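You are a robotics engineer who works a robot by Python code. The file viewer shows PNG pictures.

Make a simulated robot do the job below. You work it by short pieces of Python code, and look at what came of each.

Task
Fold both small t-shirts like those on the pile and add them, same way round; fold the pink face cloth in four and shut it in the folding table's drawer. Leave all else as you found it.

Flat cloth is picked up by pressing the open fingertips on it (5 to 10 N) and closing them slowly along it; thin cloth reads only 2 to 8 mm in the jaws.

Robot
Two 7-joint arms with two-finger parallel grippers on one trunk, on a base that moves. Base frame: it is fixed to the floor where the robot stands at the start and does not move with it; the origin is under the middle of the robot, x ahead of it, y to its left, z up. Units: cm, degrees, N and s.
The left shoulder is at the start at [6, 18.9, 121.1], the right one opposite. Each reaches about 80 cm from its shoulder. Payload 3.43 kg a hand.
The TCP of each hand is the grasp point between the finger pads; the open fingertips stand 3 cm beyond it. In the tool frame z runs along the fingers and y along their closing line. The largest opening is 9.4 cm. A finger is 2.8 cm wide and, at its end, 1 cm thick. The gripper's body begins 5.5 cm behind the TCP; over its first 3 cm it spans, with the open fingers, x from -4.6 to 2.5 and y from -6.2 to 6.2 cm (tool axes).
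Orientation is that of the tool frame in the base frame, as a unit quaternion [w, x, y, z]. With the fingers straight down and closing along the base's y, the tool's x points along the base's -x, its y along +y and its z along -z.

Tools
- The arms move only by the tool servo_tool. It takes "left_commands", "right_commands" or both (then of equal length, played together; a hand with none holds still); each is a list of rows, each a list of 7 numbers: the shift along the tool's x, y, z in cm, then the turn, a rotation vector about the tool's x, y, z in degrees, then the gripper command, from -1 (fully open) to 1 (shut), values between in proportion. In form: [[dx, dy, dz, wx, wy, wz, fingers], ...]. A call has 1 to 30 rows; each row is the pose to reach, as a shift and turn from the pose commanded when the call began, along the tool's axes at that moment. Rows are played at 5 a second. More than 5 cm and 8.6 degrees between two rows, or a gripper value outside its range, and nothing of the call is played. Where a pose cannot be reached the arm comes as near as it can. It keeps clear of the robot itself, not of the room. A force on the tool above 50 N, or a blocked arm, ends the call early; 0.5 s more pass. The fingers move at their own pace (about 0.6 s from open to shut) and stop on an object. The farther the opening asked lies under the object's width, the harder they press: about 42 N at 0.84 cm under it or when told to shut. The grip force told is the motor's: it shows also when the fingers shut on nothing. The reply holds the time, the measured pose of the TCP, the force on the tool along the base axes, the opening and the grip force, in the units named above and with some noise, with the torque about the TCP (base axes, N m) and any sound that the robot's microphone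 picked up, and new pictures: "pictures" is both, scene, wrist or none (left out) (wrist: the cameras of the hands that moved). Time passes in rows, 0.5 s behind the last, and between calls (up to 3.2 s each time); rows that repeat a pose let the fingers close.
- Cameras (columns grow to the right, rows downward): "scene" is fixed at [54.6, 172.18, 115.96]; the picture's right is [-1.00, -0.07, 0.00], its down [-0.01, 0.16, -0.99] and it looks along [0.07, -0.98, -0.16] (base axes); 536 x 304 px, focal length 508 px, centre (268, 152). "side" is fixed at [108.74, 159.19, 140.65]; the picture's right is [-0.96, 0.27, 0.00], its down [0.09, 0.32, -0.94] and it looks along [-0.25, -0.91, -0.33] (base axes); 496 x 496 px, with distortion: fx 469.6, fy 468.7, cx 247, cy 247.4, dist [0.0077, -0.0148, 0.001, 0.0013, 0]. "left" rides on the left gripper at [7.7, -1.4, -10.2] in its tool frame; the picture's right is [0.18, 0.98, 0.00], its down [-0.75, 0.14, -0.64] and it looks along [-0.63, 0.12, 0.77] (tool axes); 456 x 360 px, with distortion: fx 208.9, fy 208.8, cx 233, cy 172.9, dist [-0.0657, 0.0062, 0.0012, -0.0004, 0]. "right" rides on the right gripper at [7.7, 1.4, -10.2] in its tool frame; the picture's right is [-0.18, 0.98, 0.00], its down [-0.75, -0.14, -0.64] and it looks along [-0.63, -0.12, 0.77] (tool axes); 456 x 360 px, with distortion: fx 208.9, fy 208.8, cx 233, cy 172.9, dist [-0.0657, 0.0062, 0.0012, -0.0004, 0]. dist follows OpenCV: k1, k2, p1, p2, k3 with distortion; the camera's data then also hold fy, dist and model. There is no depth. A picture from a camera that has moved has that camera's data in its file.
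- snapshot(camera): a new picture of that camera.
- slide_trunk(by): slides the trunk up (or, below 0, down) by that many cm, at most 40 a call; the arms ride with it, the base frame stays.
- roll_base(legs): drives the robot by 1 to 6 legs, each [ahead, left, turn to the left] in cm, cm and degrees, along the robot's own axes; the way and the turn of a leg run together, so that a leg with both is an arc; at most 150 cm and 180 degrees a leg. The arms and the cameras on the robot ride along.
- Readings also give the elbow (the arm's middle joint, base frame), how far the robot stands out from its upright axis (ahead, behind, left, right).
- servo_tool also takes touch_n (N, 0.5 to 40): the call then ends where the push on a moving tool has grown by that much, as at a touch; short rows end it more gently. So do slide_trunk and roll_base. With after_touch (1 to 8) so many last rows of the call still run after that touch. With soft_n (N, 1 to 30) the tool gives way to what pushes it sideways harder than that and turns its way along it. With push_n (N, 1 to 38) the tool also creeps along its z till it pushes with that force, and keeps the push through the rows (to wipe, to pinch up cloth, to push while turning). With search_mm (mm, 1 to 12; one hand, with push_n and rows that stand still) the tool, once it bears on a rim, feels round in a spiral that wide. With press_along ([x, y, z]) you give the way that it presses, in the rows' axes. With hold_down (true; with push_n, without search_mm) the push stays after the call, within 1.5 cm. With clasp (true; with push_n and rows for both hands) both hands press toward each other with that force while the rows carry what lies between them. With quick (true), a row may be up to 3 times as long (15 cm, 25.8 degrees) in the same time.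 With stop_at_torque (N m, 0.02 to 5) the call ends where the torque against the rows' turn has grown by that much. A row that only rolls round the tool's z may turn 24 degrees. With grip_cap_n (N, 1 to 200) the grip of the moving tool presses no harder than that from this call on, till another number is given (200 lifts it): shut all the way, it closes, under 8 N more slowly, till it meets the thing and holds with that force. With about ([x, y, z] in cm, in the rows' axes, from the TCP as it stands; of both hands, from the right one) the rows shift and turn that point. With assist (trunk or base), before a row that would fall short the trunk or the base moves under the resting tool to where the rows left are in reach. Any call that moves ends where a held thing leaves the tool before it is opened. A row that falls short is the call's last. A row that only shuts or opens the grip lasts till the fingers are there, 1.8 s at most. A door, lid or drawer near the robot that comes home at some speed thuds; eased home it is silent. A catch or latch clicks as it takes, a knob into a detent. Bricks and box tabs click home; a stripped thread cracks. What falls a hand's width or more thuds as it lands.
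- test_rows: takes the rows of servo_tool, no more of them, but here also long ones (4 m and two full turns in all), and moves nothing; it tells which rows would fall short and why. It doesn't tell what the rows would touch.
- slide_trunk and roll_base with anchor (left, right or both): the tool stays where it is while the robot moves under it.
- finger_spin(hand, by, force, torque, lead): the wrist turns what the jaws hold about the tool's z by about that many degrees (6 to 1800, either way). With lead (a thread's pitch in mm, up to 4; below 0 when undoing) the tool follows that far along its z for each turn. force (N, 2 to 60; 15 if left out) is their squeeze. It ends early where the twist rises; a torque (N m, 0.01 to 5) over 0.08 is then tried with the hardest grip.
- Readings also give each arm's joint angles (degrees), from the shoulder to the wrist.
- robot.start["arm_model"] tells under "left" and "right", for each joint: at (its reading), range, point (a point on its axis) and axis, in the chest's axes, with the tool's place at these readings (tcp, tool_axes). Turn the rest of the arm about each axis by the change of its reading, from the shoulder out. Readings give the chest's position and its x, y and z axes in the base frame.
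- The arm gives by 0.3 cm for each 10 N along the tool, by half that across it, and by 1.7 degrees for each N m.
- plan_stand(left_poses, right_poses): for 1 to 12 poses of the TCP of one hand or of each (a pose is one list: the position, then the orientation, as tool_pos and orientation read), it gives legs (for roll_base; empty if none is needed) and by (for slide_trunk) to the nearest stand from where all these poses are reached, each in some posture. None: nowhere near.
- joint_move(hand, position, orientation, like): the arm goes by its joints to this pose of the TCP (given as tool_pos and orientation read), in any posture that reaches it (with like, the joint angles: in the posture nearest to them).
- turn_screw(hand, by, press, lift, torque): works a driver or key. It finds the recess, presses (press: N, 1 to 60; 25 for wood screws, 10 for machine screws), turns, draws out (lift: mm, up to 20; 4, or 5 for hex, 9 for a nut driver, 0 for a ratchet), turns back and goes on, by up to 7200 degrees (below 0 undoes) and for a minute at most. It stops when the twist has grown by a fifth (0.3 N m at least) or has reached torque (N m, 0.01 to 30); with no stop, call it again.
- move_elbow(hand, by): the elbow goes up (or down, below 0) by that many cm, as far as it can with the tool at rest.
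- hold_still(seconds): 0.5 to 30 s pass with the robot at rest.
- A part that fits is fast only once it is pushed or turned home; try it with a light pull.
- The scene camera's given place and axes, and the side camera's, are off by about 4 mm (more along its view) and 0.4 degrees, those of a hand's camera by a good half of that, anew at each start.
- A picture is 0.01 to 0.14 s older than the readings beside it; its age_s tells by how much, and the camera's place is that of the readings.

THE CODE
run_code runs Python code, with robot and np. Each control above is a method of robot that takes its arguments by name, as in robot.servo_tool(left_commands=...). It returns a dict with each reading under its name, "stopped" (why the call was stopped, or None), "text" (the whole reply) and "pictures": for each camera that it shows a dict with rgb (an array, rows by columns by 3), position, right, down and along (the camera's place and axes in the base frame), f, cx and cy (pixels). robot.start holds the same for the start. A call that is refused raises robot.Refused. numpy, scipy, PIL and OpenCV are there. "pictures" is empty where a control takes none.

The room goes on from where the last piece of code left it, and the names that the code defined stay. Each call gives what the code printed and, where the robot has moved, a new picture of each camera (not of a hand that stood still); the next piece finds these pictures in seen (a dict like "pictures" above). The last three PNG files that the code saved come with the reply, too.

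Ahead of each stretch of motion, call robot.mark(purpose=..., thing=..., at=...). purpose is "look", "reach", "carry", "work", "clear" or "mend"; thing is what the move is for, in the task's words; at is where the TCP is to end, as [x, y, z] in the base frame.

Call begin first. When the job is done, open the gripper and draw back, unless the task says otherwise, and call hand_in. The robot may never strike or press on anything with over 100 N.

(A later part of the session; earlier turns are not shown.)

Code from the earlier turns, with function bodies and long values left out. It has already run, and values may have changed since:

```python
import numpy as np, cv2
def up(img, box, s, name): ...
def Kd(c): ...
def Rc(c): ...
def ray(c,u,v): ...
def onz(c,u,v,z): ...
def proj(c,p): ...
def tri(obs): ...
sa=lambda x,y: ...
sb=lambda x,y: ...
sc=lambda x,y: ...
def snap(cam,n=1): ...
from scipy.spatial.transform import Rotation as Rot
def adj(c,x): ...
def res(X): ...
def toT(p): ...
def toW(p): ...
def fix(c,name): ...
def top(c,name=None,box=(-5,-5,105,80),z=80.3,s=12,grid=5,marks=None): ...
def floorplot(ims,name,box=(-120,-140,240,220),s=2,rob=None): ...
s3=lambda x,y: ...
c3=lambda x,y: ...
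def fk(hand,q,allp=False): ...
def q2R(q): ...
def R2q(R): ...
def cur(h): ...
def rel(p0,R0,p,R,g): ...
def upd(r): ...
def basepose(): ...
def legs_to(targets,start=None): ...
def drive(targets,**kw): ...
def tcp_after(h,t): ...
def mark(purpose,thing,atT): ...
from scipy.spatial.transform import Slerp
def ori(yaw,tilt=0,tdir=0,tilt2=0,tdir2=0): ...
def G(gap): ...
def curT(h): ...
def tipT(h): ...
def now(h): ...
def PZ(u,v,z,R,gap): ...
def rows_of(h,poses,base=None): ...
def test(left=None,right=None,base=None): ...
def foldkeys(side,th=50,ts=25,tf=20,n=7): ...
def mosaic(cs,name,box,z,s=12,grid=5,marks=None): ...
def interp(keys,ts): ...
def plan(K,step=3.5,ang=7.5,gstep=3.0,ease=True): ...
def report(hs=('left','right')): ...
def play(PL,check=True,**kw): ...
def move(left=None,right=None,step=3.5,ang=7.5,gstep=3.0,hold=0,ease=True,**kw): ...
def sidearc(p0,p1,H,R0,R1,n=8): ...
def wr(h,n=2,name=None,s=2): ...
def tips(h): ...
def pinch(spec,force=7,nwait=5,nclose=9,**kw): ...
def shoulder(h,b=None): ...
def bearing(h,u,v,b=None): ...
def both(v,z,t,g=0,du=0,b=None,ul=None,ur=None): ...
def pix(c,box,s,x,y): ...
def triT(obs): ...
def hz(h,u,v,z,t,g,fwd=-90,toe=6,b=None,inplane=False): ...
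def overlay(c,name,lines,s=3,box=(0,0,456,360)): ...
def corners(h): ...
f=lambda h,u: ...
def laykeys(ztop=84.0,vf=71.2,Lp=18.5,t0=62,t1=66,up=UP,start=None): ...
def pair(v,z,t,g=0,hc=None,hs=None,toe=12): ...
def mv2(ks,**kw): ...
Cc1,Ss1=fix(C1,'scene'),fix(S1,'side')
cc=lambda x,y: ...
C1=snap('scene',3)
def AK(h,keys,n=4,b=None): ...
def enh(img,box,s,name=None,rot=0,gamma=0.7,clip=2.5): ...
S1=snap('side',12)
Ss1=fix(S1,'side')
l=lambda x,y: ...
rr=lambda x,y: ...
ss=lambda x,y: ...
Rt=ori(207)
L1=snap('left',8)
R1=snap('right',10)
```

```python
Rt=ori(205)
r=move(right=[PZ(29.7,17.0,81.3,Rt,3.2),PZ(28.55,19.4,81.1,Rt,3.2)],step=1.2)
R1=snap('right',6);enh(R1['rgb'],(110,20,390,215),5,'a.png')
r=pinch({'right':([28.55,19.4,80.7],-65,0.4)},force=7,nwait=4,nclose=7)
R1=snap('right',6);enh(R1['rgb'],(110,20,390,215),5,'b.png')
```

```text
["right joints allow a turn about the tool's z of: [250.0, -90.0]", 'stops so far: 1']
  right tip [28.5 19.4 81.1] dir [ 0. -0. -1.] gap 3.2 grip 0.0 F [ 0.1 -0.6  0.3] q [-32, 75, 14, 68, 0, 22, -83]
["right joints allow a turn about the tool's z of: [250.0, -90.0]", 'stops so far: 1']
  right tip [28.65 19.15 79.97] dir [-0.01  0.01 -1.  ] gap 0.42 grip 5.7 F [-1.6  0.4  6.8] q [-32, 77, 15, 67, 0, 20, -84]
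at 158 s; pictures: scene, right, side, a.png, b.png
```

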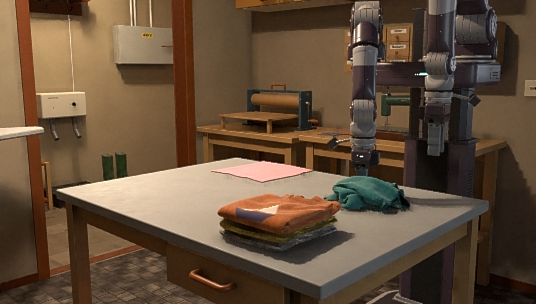

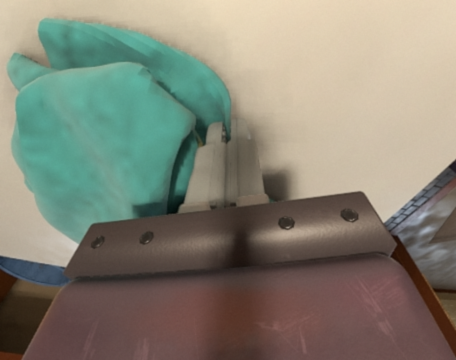

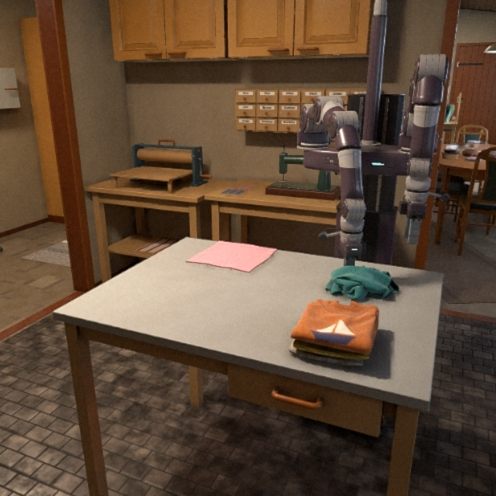

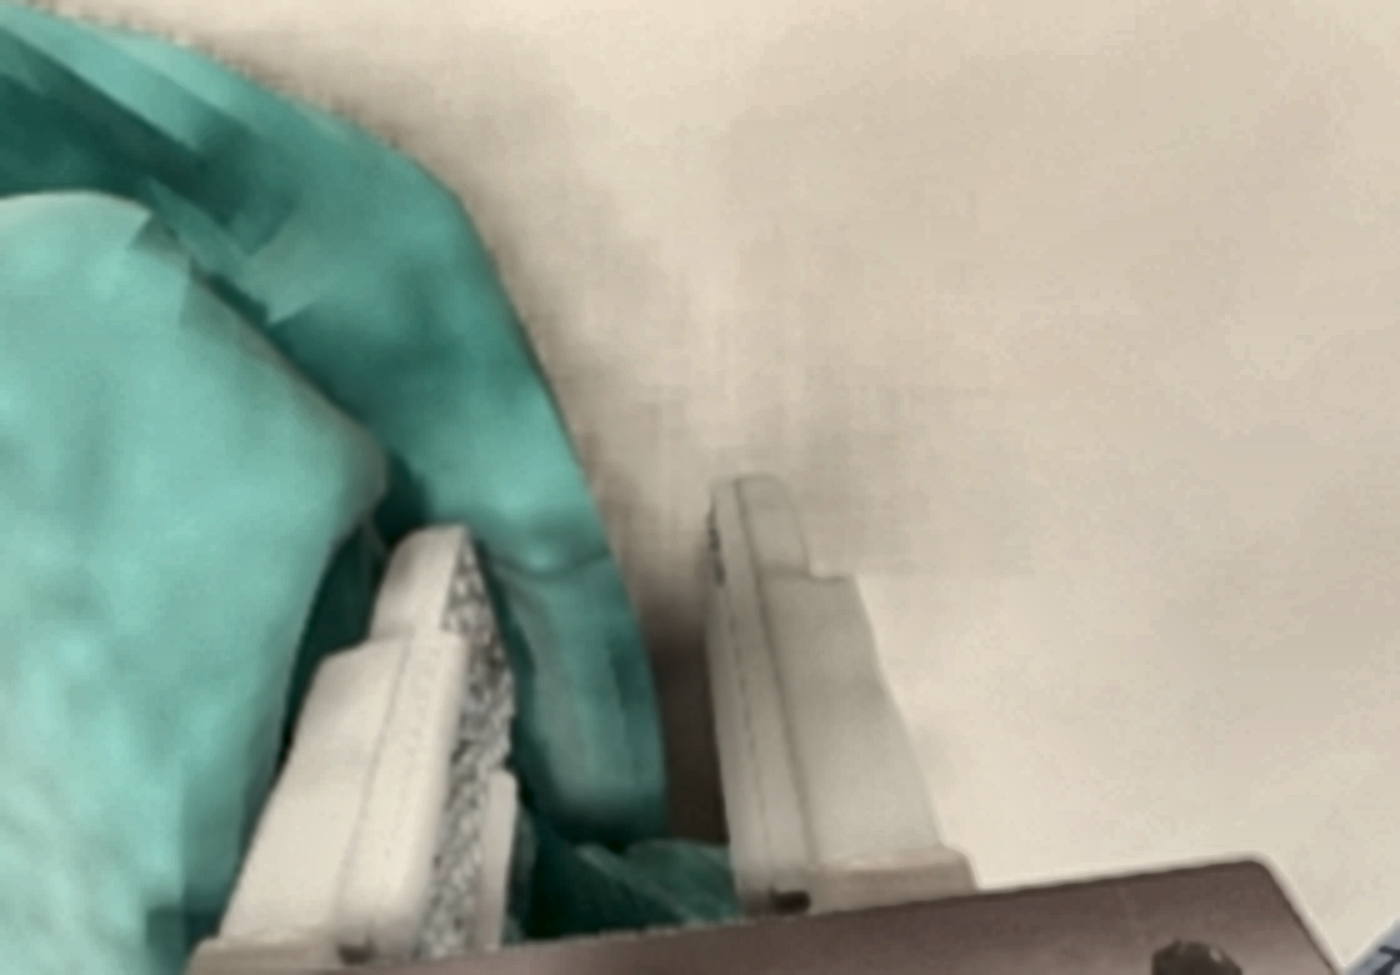

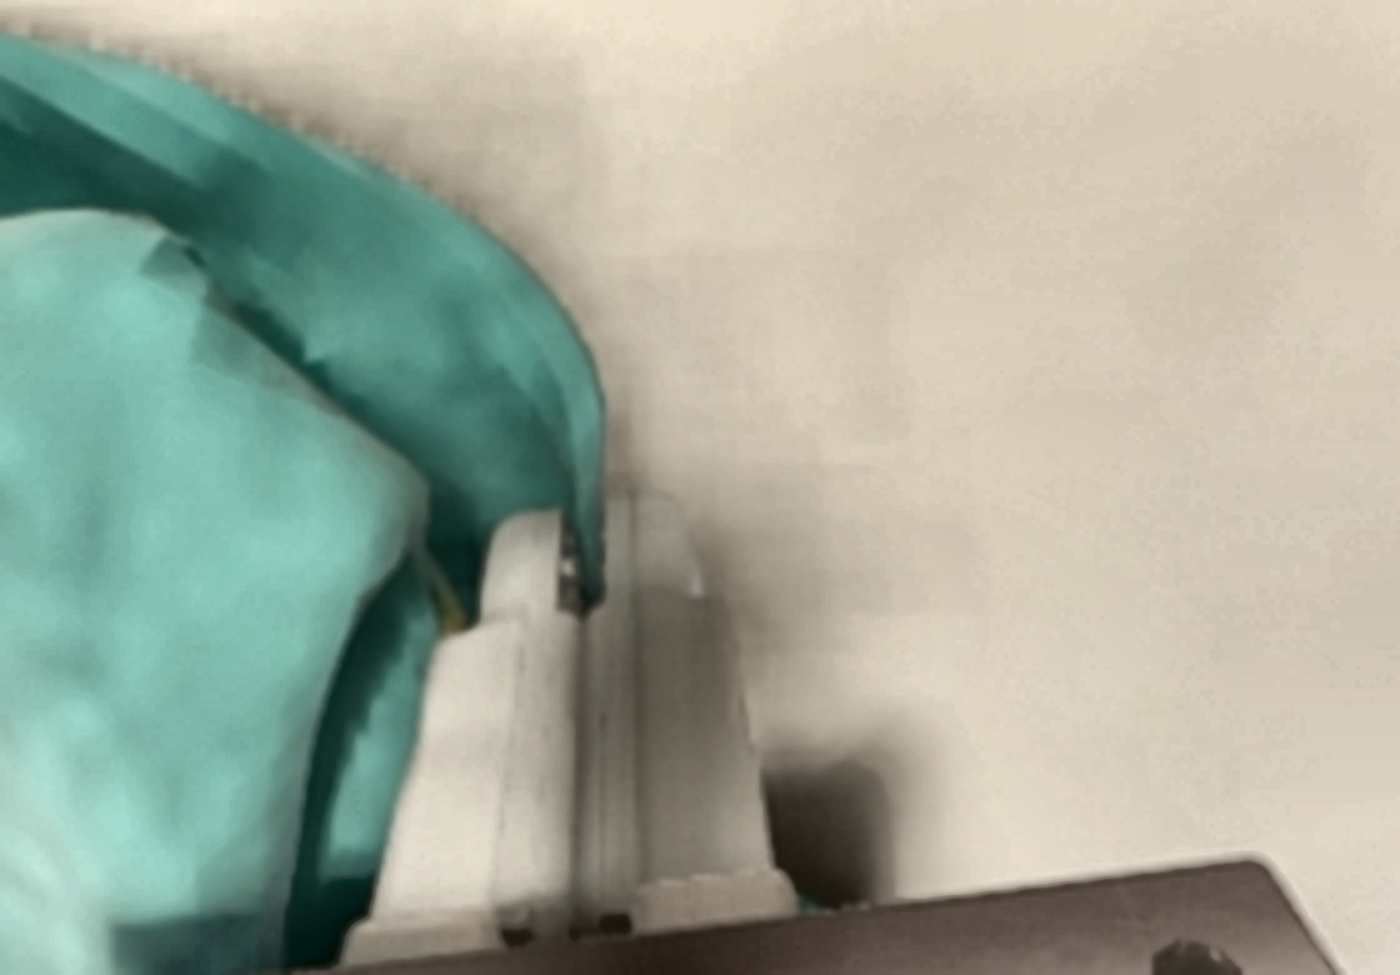

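```python
mark('work','teal t-shirt',[38,12,118])
Rk=AK('right',[(29.5,18,83,203,0,0),(33,14,95,195,5,0),(37,12,106,186,18,0),(38,12,114,180,28,0)])
r=move(right=Rk,step=3)
def views(n=4,sb=(230,120,460,340),cb=(250,20,480,240),s=4):
    global C1,S1,Cc1,Ss1,SB,CB,SS
    C1=snap('scene',n);S1=snap('side',n);Cc1,Ss1=fix(C1,'scene'),fix(S1,'side');SB,CB,SS=sb,cb,s
    enh(C1['rgb'],cb,s,'a.png',gamma=0.75,clip=2);enh(S1['rgb'],sb,s,'b.png',gamma=0.75,clip=2)
cc=lambda x,y:pix(Cc1,CB,SS,x,y);ss=lambda x,y:pix(Ss1,SB,SS,x,y)
views(s=5);L1=snap('left',6);enh(L1['rgb'],(0,0,456,260),3,'c.png')
```

```text
["right joints allow a turn about the tool's z of: [360.0, -270.0]", 'stops so far: 1']
  right tip [ 38.05  12.06 113.7 ] dir [-0.19  0.42 -0.89] gap 0.22 grip 42.4 F [-0.5  0.1 -0.4] q [-24, -8, 30, 130, 5, 0, -70]
at 163 s; pictures: scene, right, side, a.png, b.png, c.png
```

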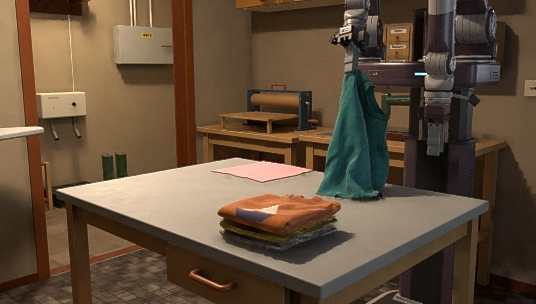

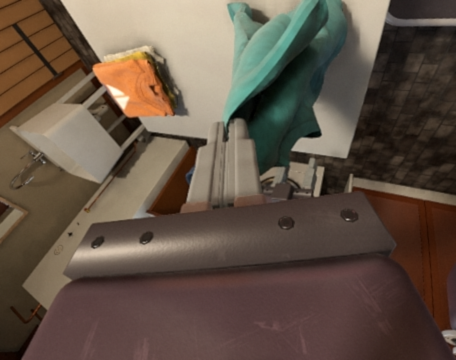

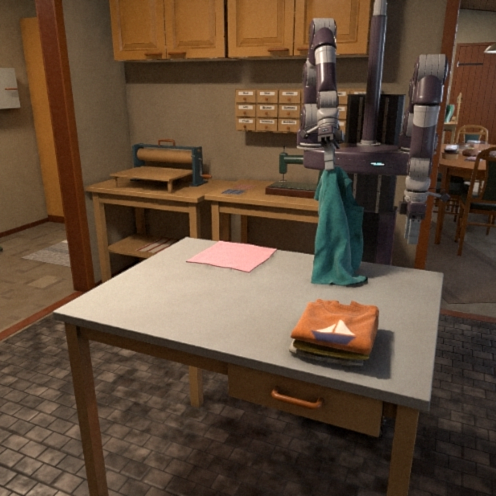

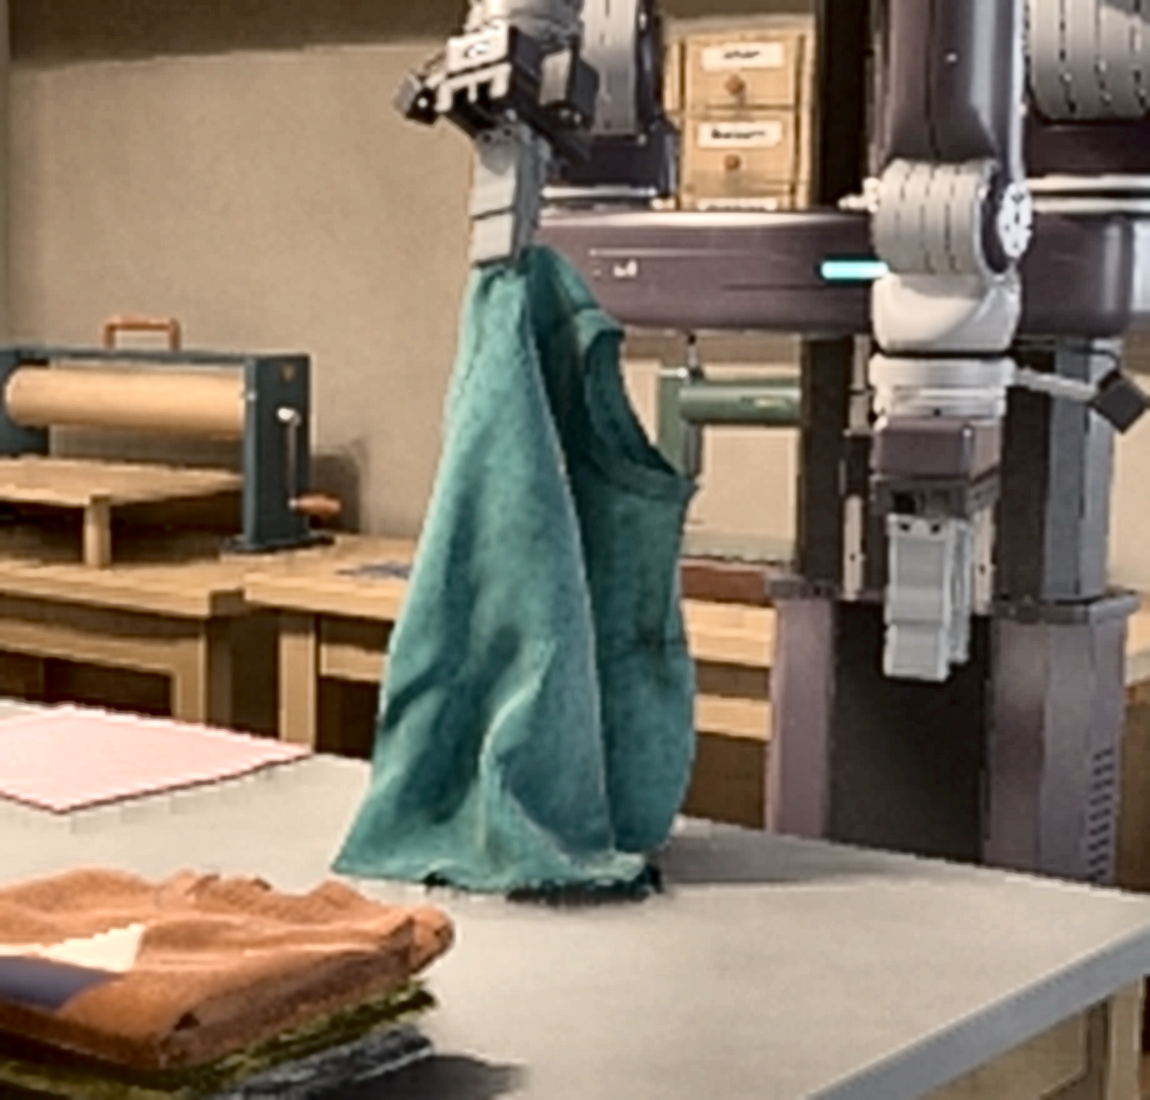

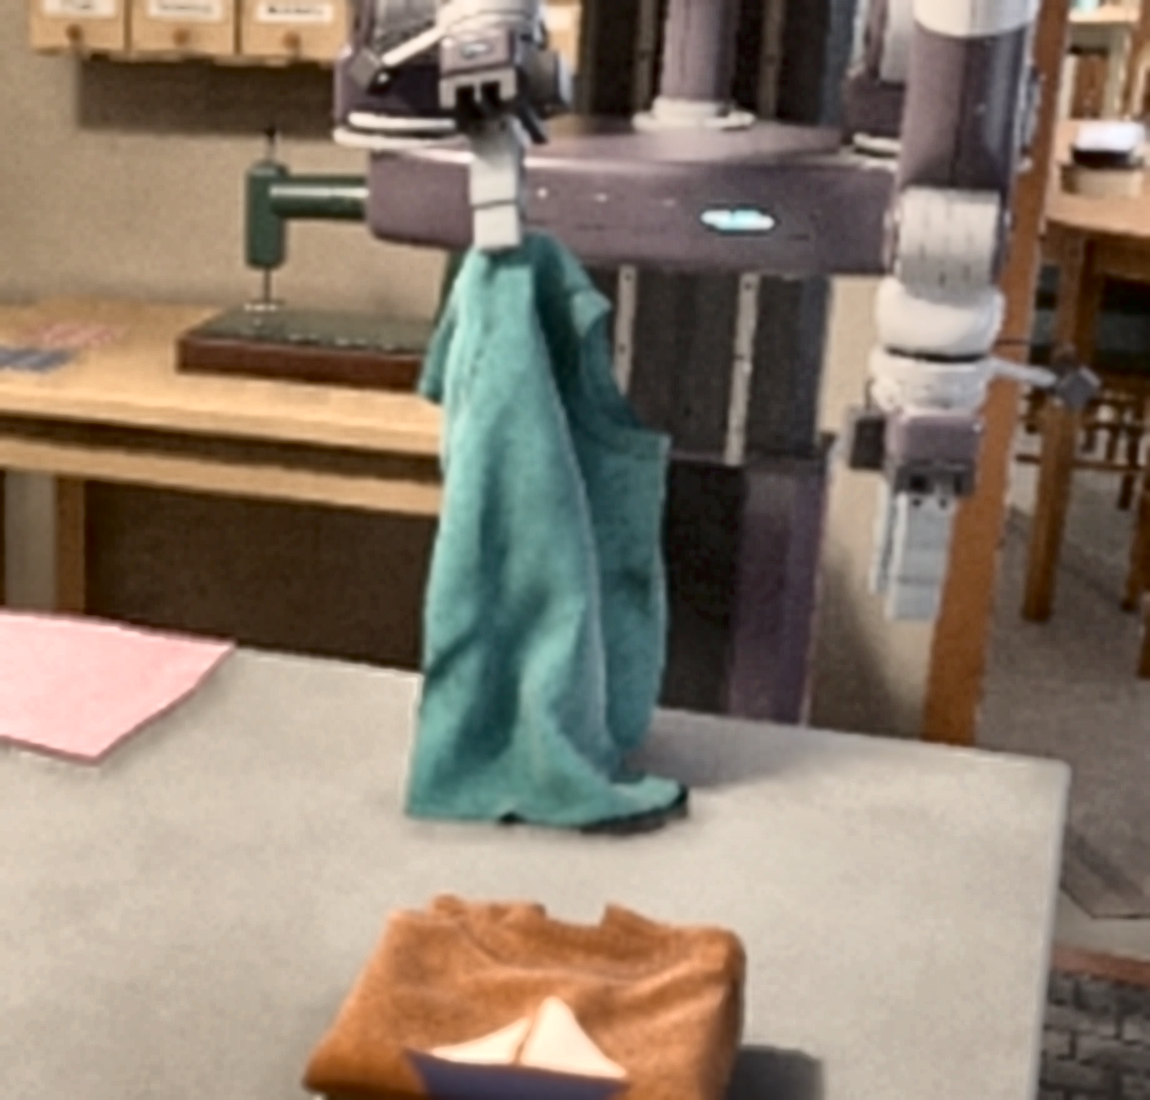

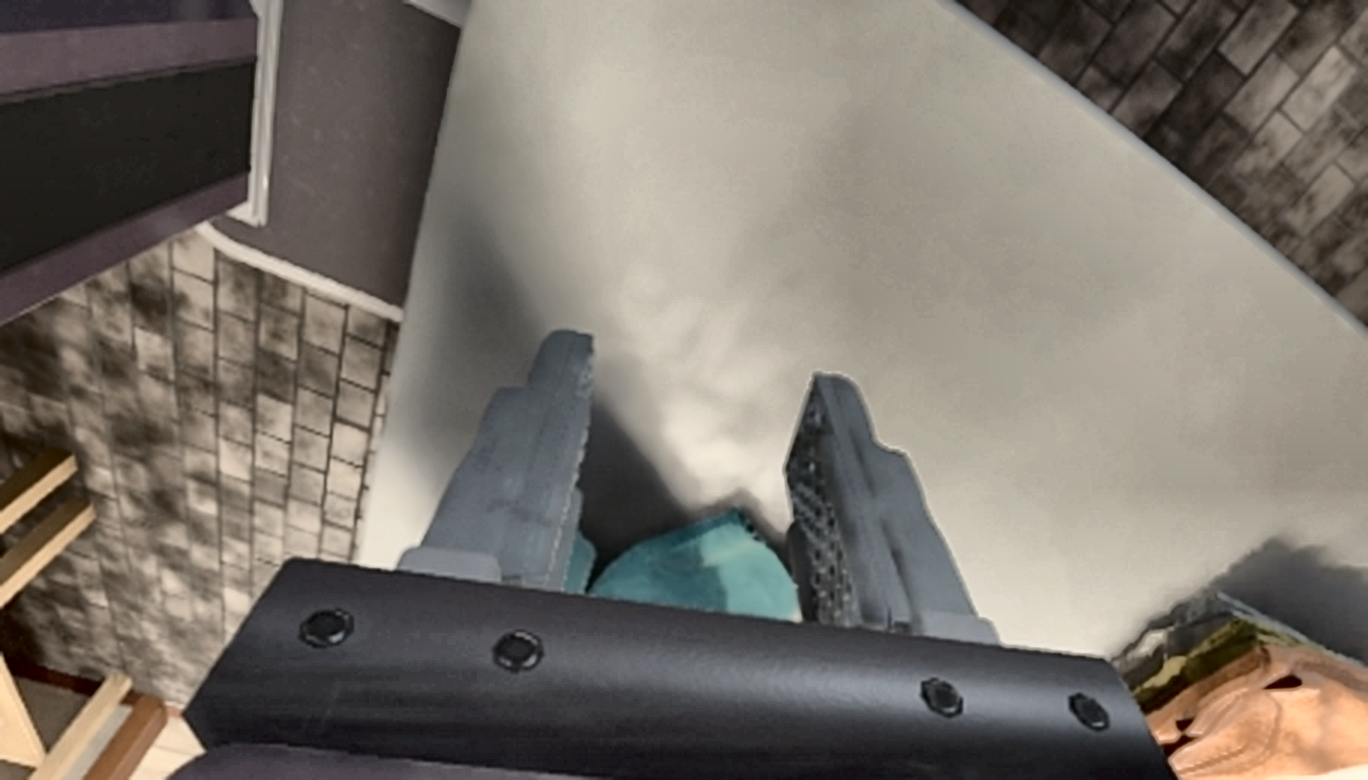

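```python
views(n=12,sb=(315,160,385,295),cb=(335,60,405,205),s=8)
```

```text
at 163 s; pictures: a.png, b.png
```

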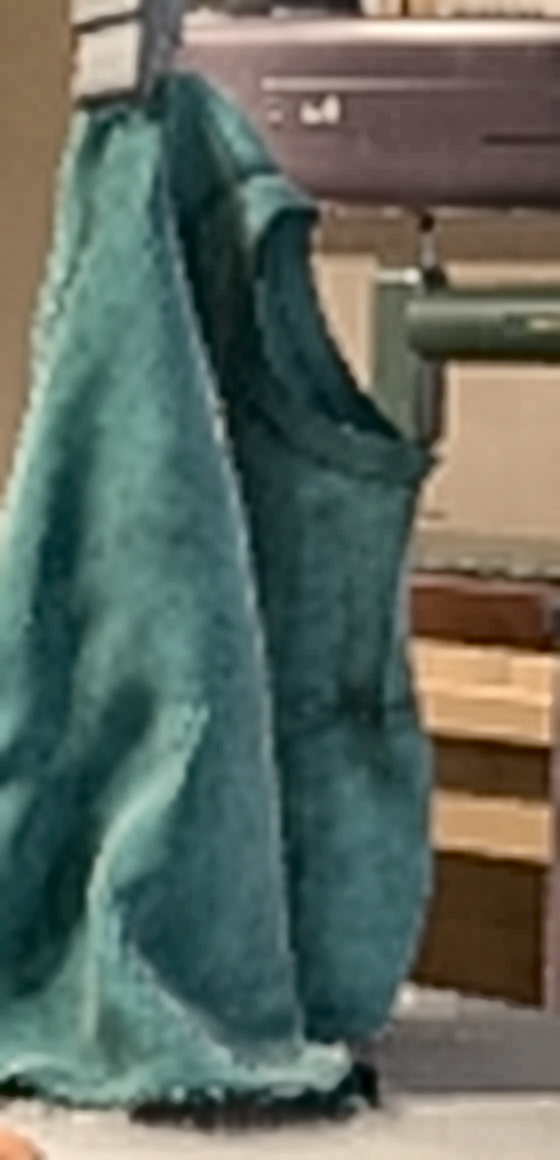

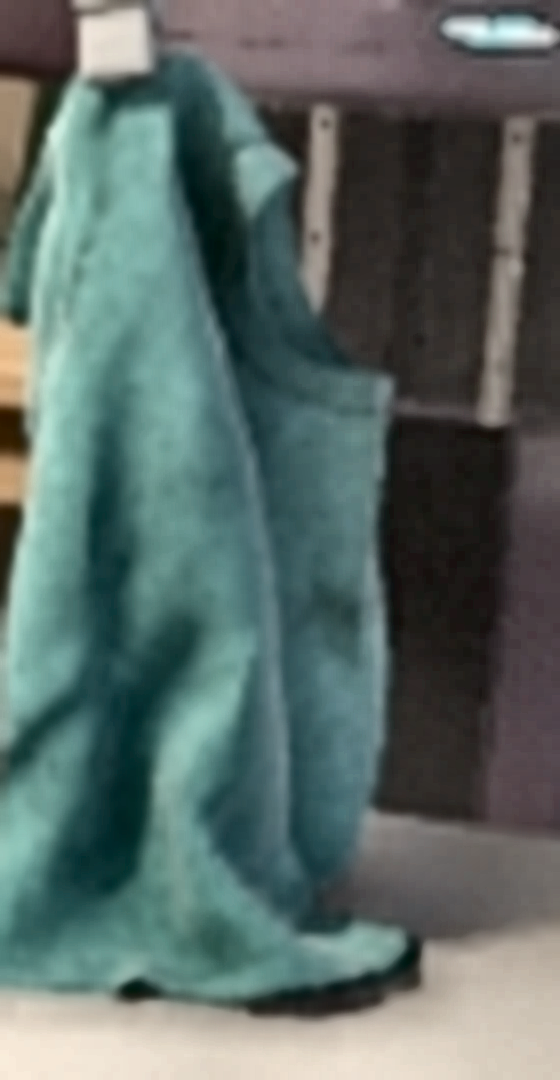

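```python
for k,o in {'tip':[cc(112,100),ss(118,77)],'collar1':[cc(318,213),ss(299,168)],'collar2':[cc(437,460),ss(391,379)],'edge mid':[cc(406,620),ss(380,540)],'seam edge':[cc(420,708),ss(385,620)],'spot':[cc(360,705),ss(340,612)],'low':[cc(432,850),ss(385,730)],'slv bottom':[cc(380,1030),ss(345,880)],'ridge':[cc(272,720),ss(283,690)]}.items(): print(k,triT(o))
```

```text
tip (array([ 37.7,  12.5, 114.4]), np.float64(0.1))
collar1 (array([ 30.9,   9.1, 110.5]), np.float64(0.6))
collar2 (array([ 26.9,   7.2, 101.7]), np.float64(0.5))
edge mid (array([26.2, 10.4, 96. ]), np.float64(0.4))
seam edge (array([25.7, 10.2, 92.7]), np.float64(1.0))
spot (array([27.4, 11.2, 92.9]), np.float64(0.3))
low (array([25.5,  9.3, 87.5]), np.float64(0.7))
slv bottom (array([26.4, 10.8, 81. ]), np.float64(0.4))
ridge (array([28.2, 16.7, 92. ]), np.float64(3.4))
at 163 s; pictures: none, as the robot has not moved
```

```python
def app(tip,R,back,g): return (np.array(tip,float)-R[:,2]*back,R,g)
tg=[27.9,11.1,93.0]
for t in (60,50,45):
    Rg=ori(22,t,22)
    ks=[PZ(16,9,95,ori(20,t/2,22),5),app(tg,Rg,6.5,5),app(tg,Rg,0,5)]
    fin=[PZ(22,10,104,ori(12,t/2,22),0),PZ(12,12,114,ori(0,25,90),0)]
    K=plan({'left':[now('left')]+ks+fin})['left']
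    print(t,len(K),test(left=K[-30:])[:300])
```

```text
60 20 every row is in reach
50 18 every row is in reach
45 17 every row is in reach
at 163 s; pictures: scene, side
```

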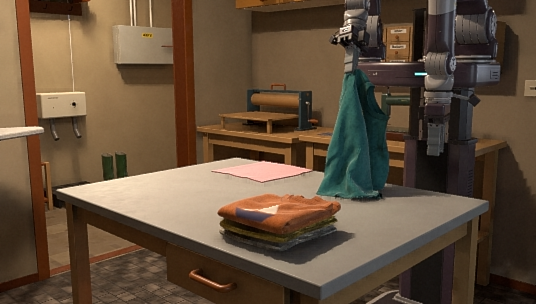

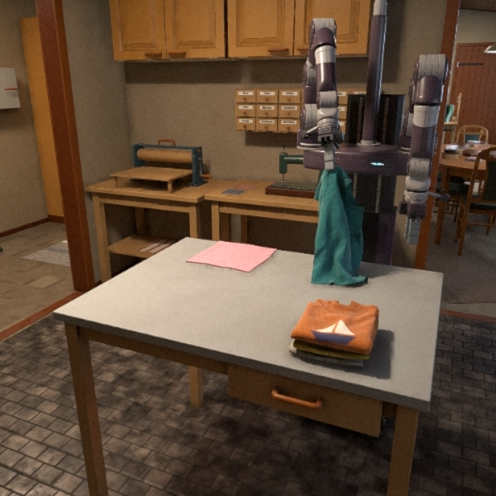

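```python
Rg=ori(22,56,22)
mark('reach','teal t-shirt',np.array(tg)-Rg[:,2]*3)
r=move(left=[PZ(16,9,95,ori(20,28,22),5.5),app(tg,Rg,6.5,5.5)])
views(n=4,sb=(300,150,440,300),cb=(335,60,475,205),s=7);L1=snap('left',6)
p_,R_,_=now('left')
overlay({**L1,'rgb':np.array(enh(L1['rgb'],(0,0,456,360),1))},'c.png',corners('left')+[([[25.7,10.2,92.7]],'red'),([[26.2,10.4,96]],'red'),([tg],'yellow')],4,(90,0,400,240))
```

```text
["left joints allow a turn about the tool's z of: [150.0, -200.0]", 'stops so far: 1']
  left tip [22.87  9.02 96.7 ] dir [ 0.77  0.31 -0.56] gap 5.5 grip 0.1 F [-0.8 -0.1  1.1] q [25, 67, 5, 134, -76, -58, -30]
at 166 s; pictures: scene, left, side, a.png, b.png, c.png
```

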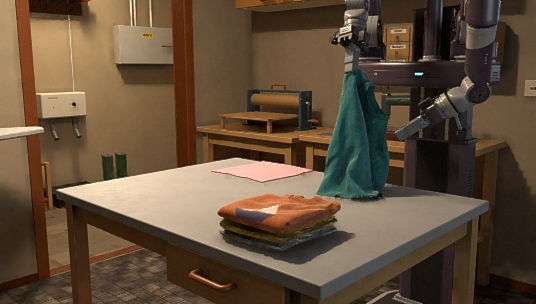

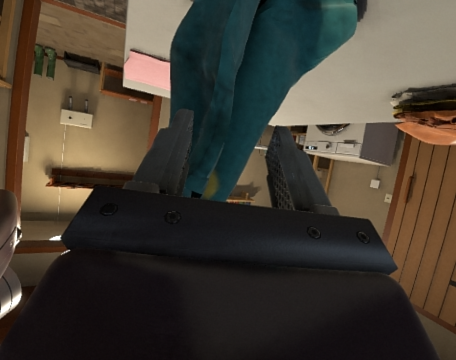

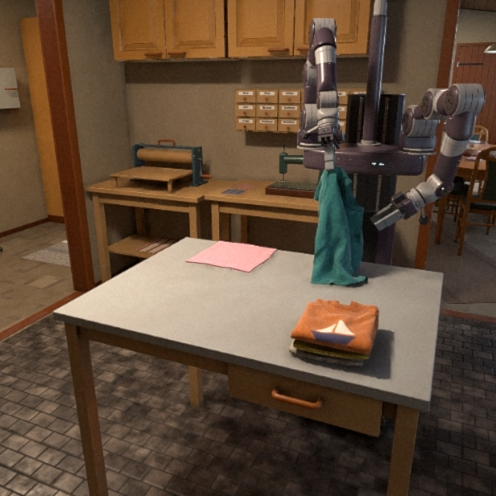

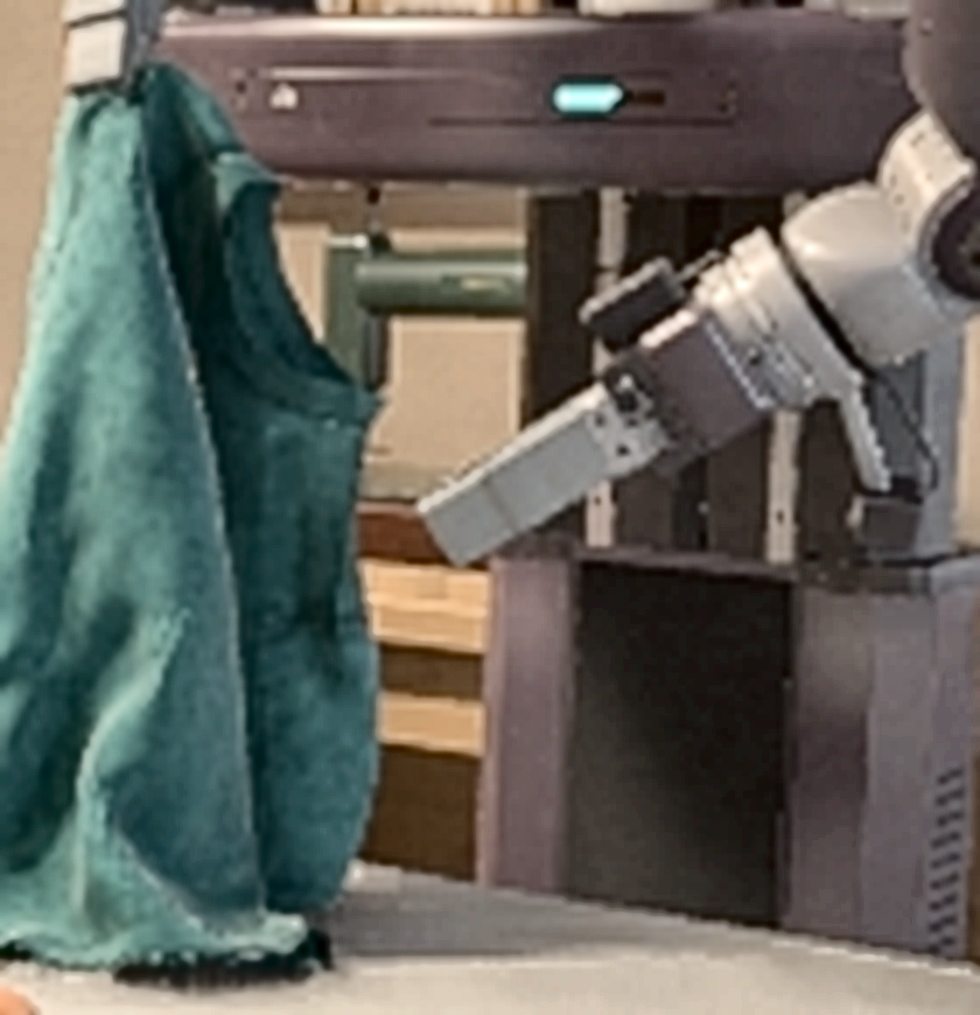

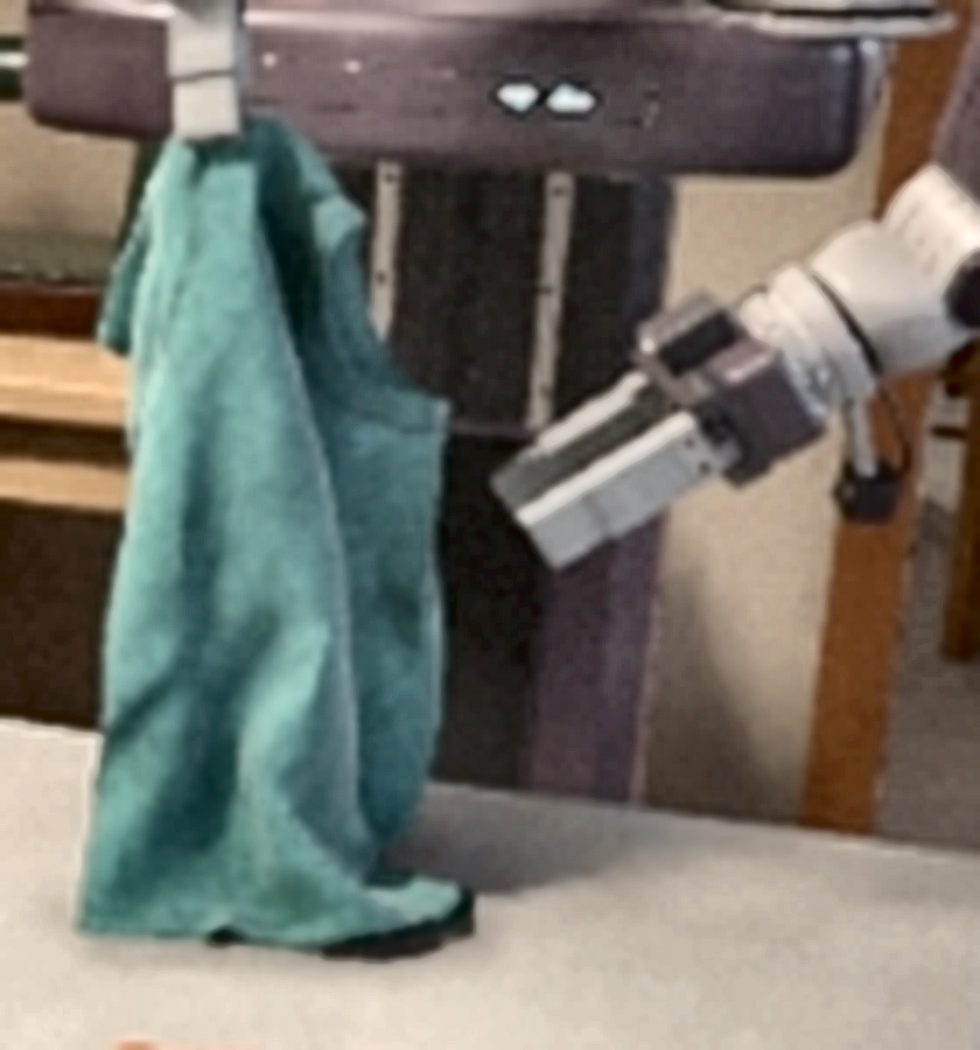

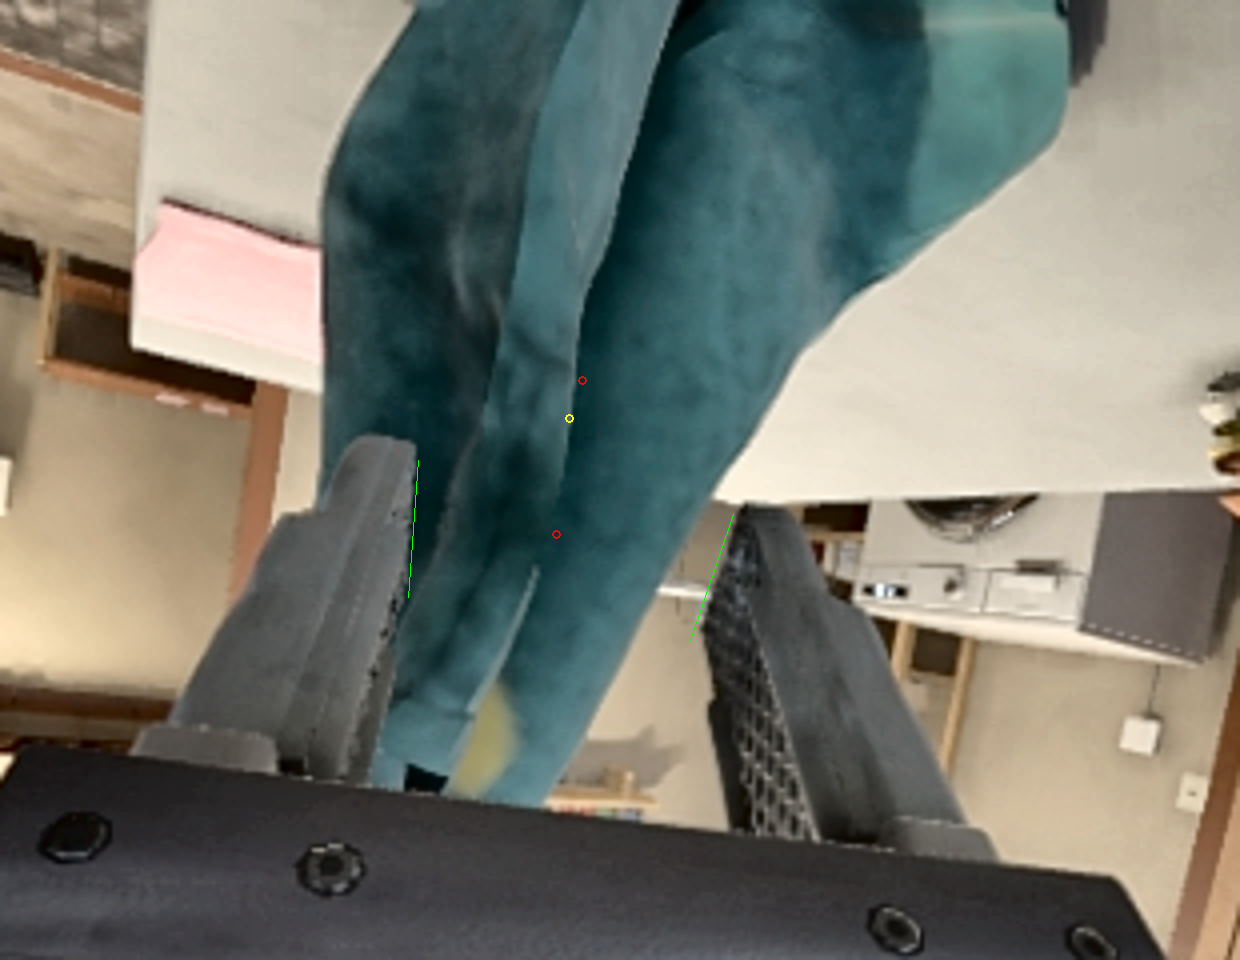

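```python
tg2=[28.2,10.5,92.9]
r=move(left=[app(tg2,Rg,2.5,5.0),app(tg2,Rg,0,4.2),app(tg2,Rg,0,0)],step=1.8,gstep=1.4,hold=2)
views(n=4,sb=(300,150,440,300),cb=(335,60,475,205),s=6);L1=snap('left',6);enh(L1['rgb'],(90,0,400,240),3,'c.png')
```

```text
["left joints allow a turn about the tool's z of: [150.0, -200.0]", 'stops so far: 1']
  left tip [28.27 10.46 92.91] dir [ 0.77  0.31 -0.56] gap 0.64 grip 9.8 F [-1.   0.2  1.2] q [10, 73, 7, 127, -63, -65, -30]
at 175 s; pictures: scene, left, side, a.png, b.png, c.png
```

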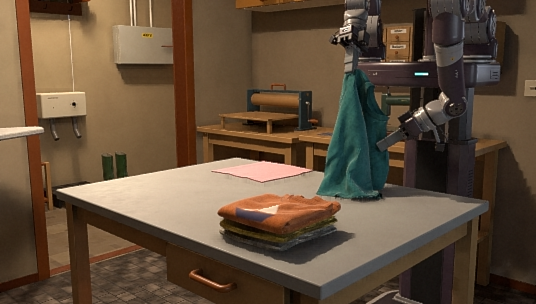

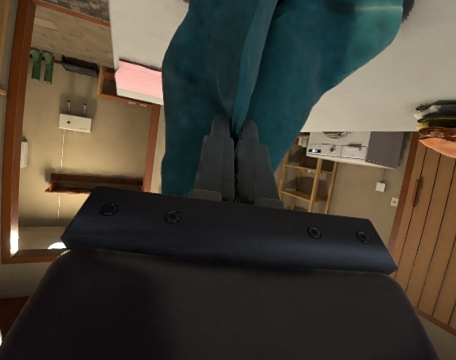

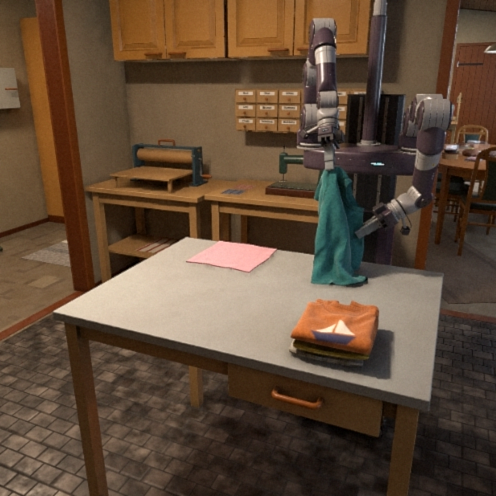

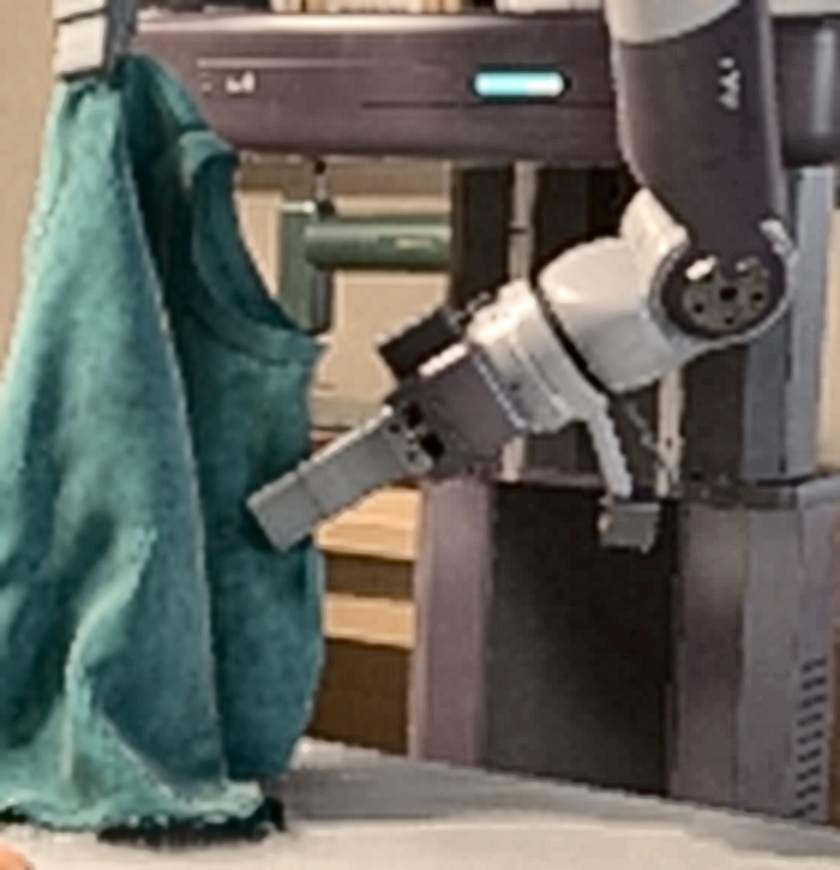

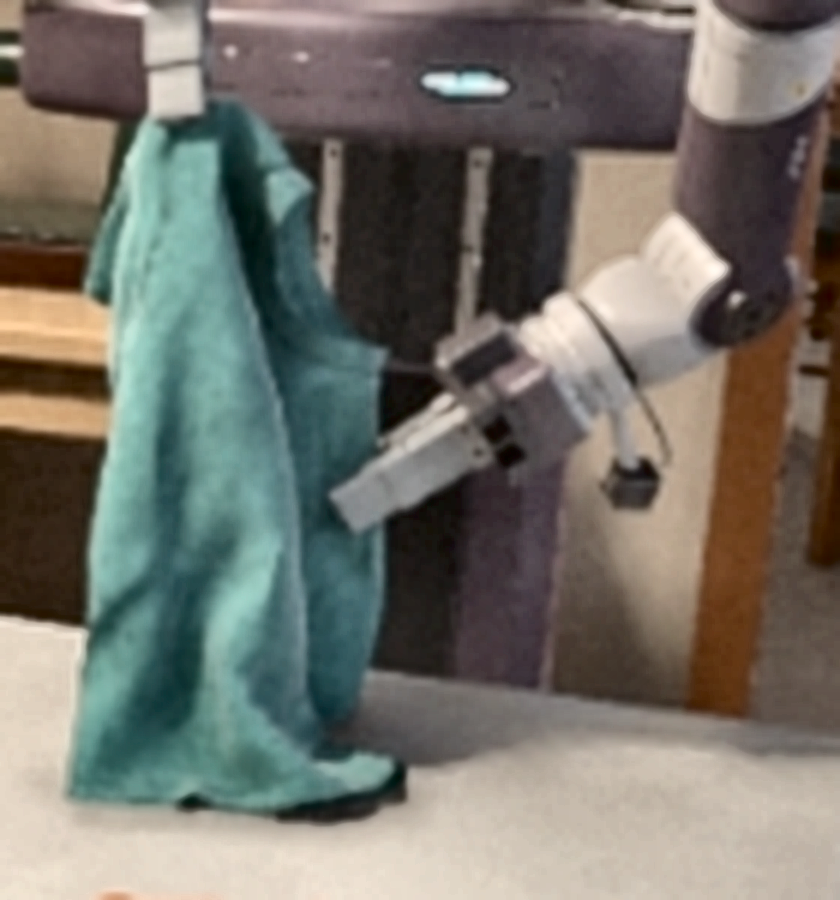

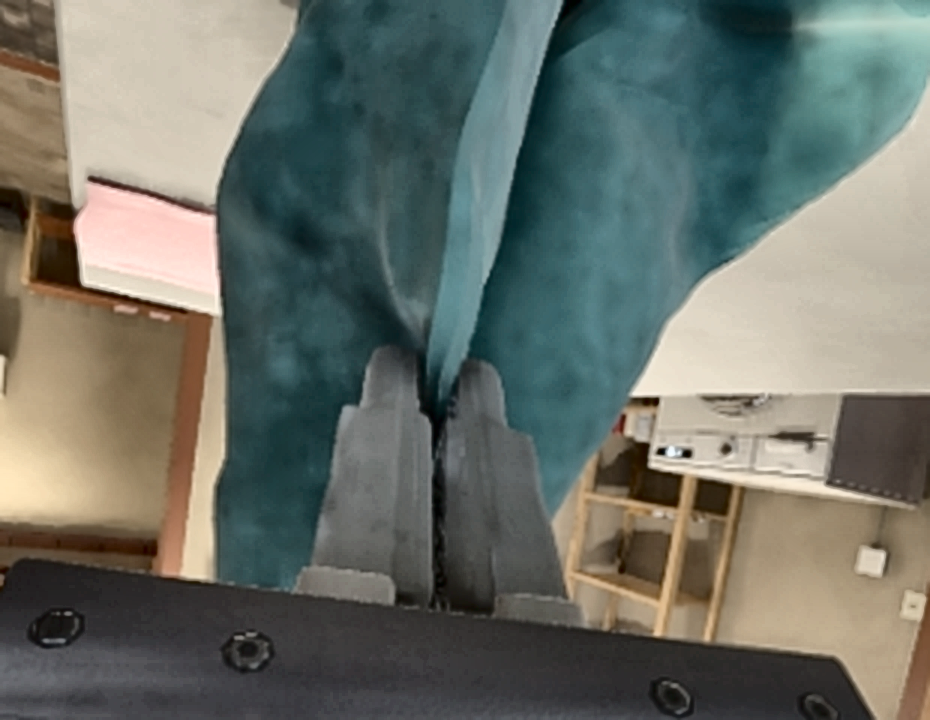

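```python
mark('work','teal t-shirt',[22.5,9,128])
pl=now('left')[0];pr=now('right')[0]
print(np.linalg.norm(pl-pr))
Lk=[];Rk=[]
RL1=ori(0,42,bearing('left',22.5,11));RR1=ori(180,42,bearing('right',46.5,11))
slL=Slerp([0,1],Rot.from_matrix([now('left')[1],RL1]));slR=Slerp([0,1],Rot.from_matrix([now('right')[1],RR1]))
for a in np.linspace(0,1,7)[1:]:
    R_=pr*(1-a)+np.array([46.5,11,124])*a;th=np.radians(65*(1-a));d=23+a
    Lp=R_+np.array([-d*np.cos(th),-1.5*(1-a),-d*np.sin(th)])
    Rk.append((R_,slR(a).as_matrix(),0));Lk.append((Lp,slL(a).as_matrix(),0))
r=move(left=Lk,right=Rk,step=2.8)
if r: views(n=4,sb=(260,100,440,320),cb=(280,10,460,230),s=5)
```

```text
23.034716640233796
NOT RUN: left hand would fall short: row 11, 12, 13 (row 11: joint 2, 4 at its end (1 is at the shoulder); short by 1.6 cm and 2.0 degrees; the last pose is in reach with the trunk moved by 10.0 cm; with assist the robot looks for a place from which the rows are in reach)
right hand would fall short: row 9, 10, 11, 12, 13 (row 9: joint 2, 4 at its end (1 is at the shoulder); short by 0.6 cm and 1.0 degrees; the last pose is in reach with the trunk moved by 10.0 cm; with assist the robot looks for a place from which the rows are in reach)
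at 175 s; pictures: scene, side
```

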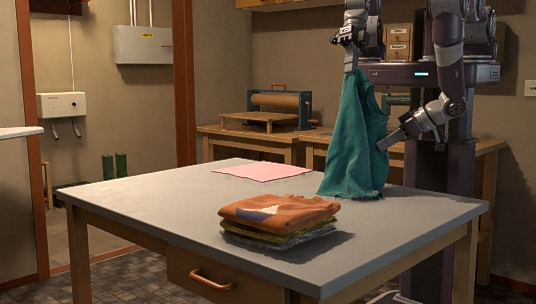

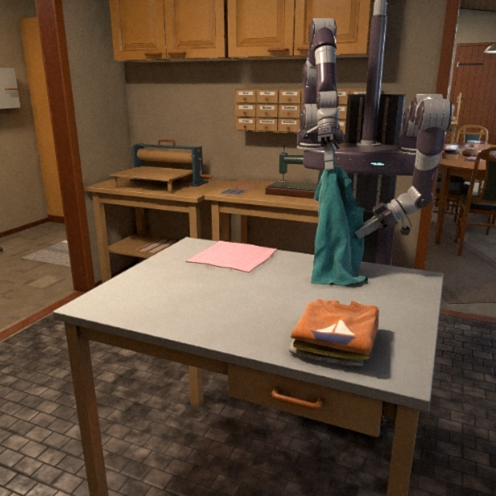

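```python
mark('work','teal t-shirt',[22.5,-7,116])
Lk=[];Rk=[]
RL1=ori(0,32,bearing('left',22.5,13));RR1=ori(180,32,bearing('right',46.5,13))
slL=Slerp([0,1],Rot.from_matrix([now('left')[1],RL1]));slR=Slerp([0,1],Rot.from_matrix([now('right')[1],RR1]))
for a in np.linspace(0,1,7)[1:]:
    R_=pr*(1-a)+np.array([46.5,13,114])*a;th=np.radians(65*(1-a));d=23+a
    Lp=R_+np.array([-d*np.cos(th),-1.5*(1-a),-d*np.sin(th)])
    Rk.append((R_,slR(a).as_matrix(),0));Lk.append((Lp,slL(a).as_matrix(),0))
r=move(left=Lk,right=Rk,step=2.8)
if r:
    b=basepose();r=drive([(b[0],b[1]-19,90)]);report()
    views(n=4,sb=(260,110,440,310),cb=(300,20,480,220),s=5)
```

```text
["left joints allow a turn about the tool's z of: [110.0, -250.0]", "right joints allow a turn about the tool's z of: [260.0, -100.0]", 'stops so far: 1']
  left tip [ 22.54  12.96 114.  ] dir [ 0.14  0.51 -0.85] gap 0.64 grip 9.8 F [-0.4  0.5  0.7] q [-14, -1, 15, 144, -2, -11, -74]
  right tip [ 46.54  12.95 114.05] dir [-0.09  0.52 -0.85] gap 0.22 grip 42.4 F [-0.7 -0.2 -0.1] q [-10, -6, 21, 142, -2, -10, -79]
base [ 32.8 -43.6  89.9] None
  left tip [ 22.61  -6.28 114.05] dir [ 0.14  0.51 -0.85] gap 0.64 grip 9.6 F [-0.3  0.2  0.4] q [-14, -1, 15, 144, -2, -11, -74]
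  right tip [ 46.6   -6.34 114.11] dir [-0.09  0.52 -0.85] gap 0.22 grip 41.7 F [-0.7 -0.1 -0.2] q [-10, -6, 21, 142, -1, -10, -79]
at 181 s; pictures: scene, right, left, side, a.png, b.png
```

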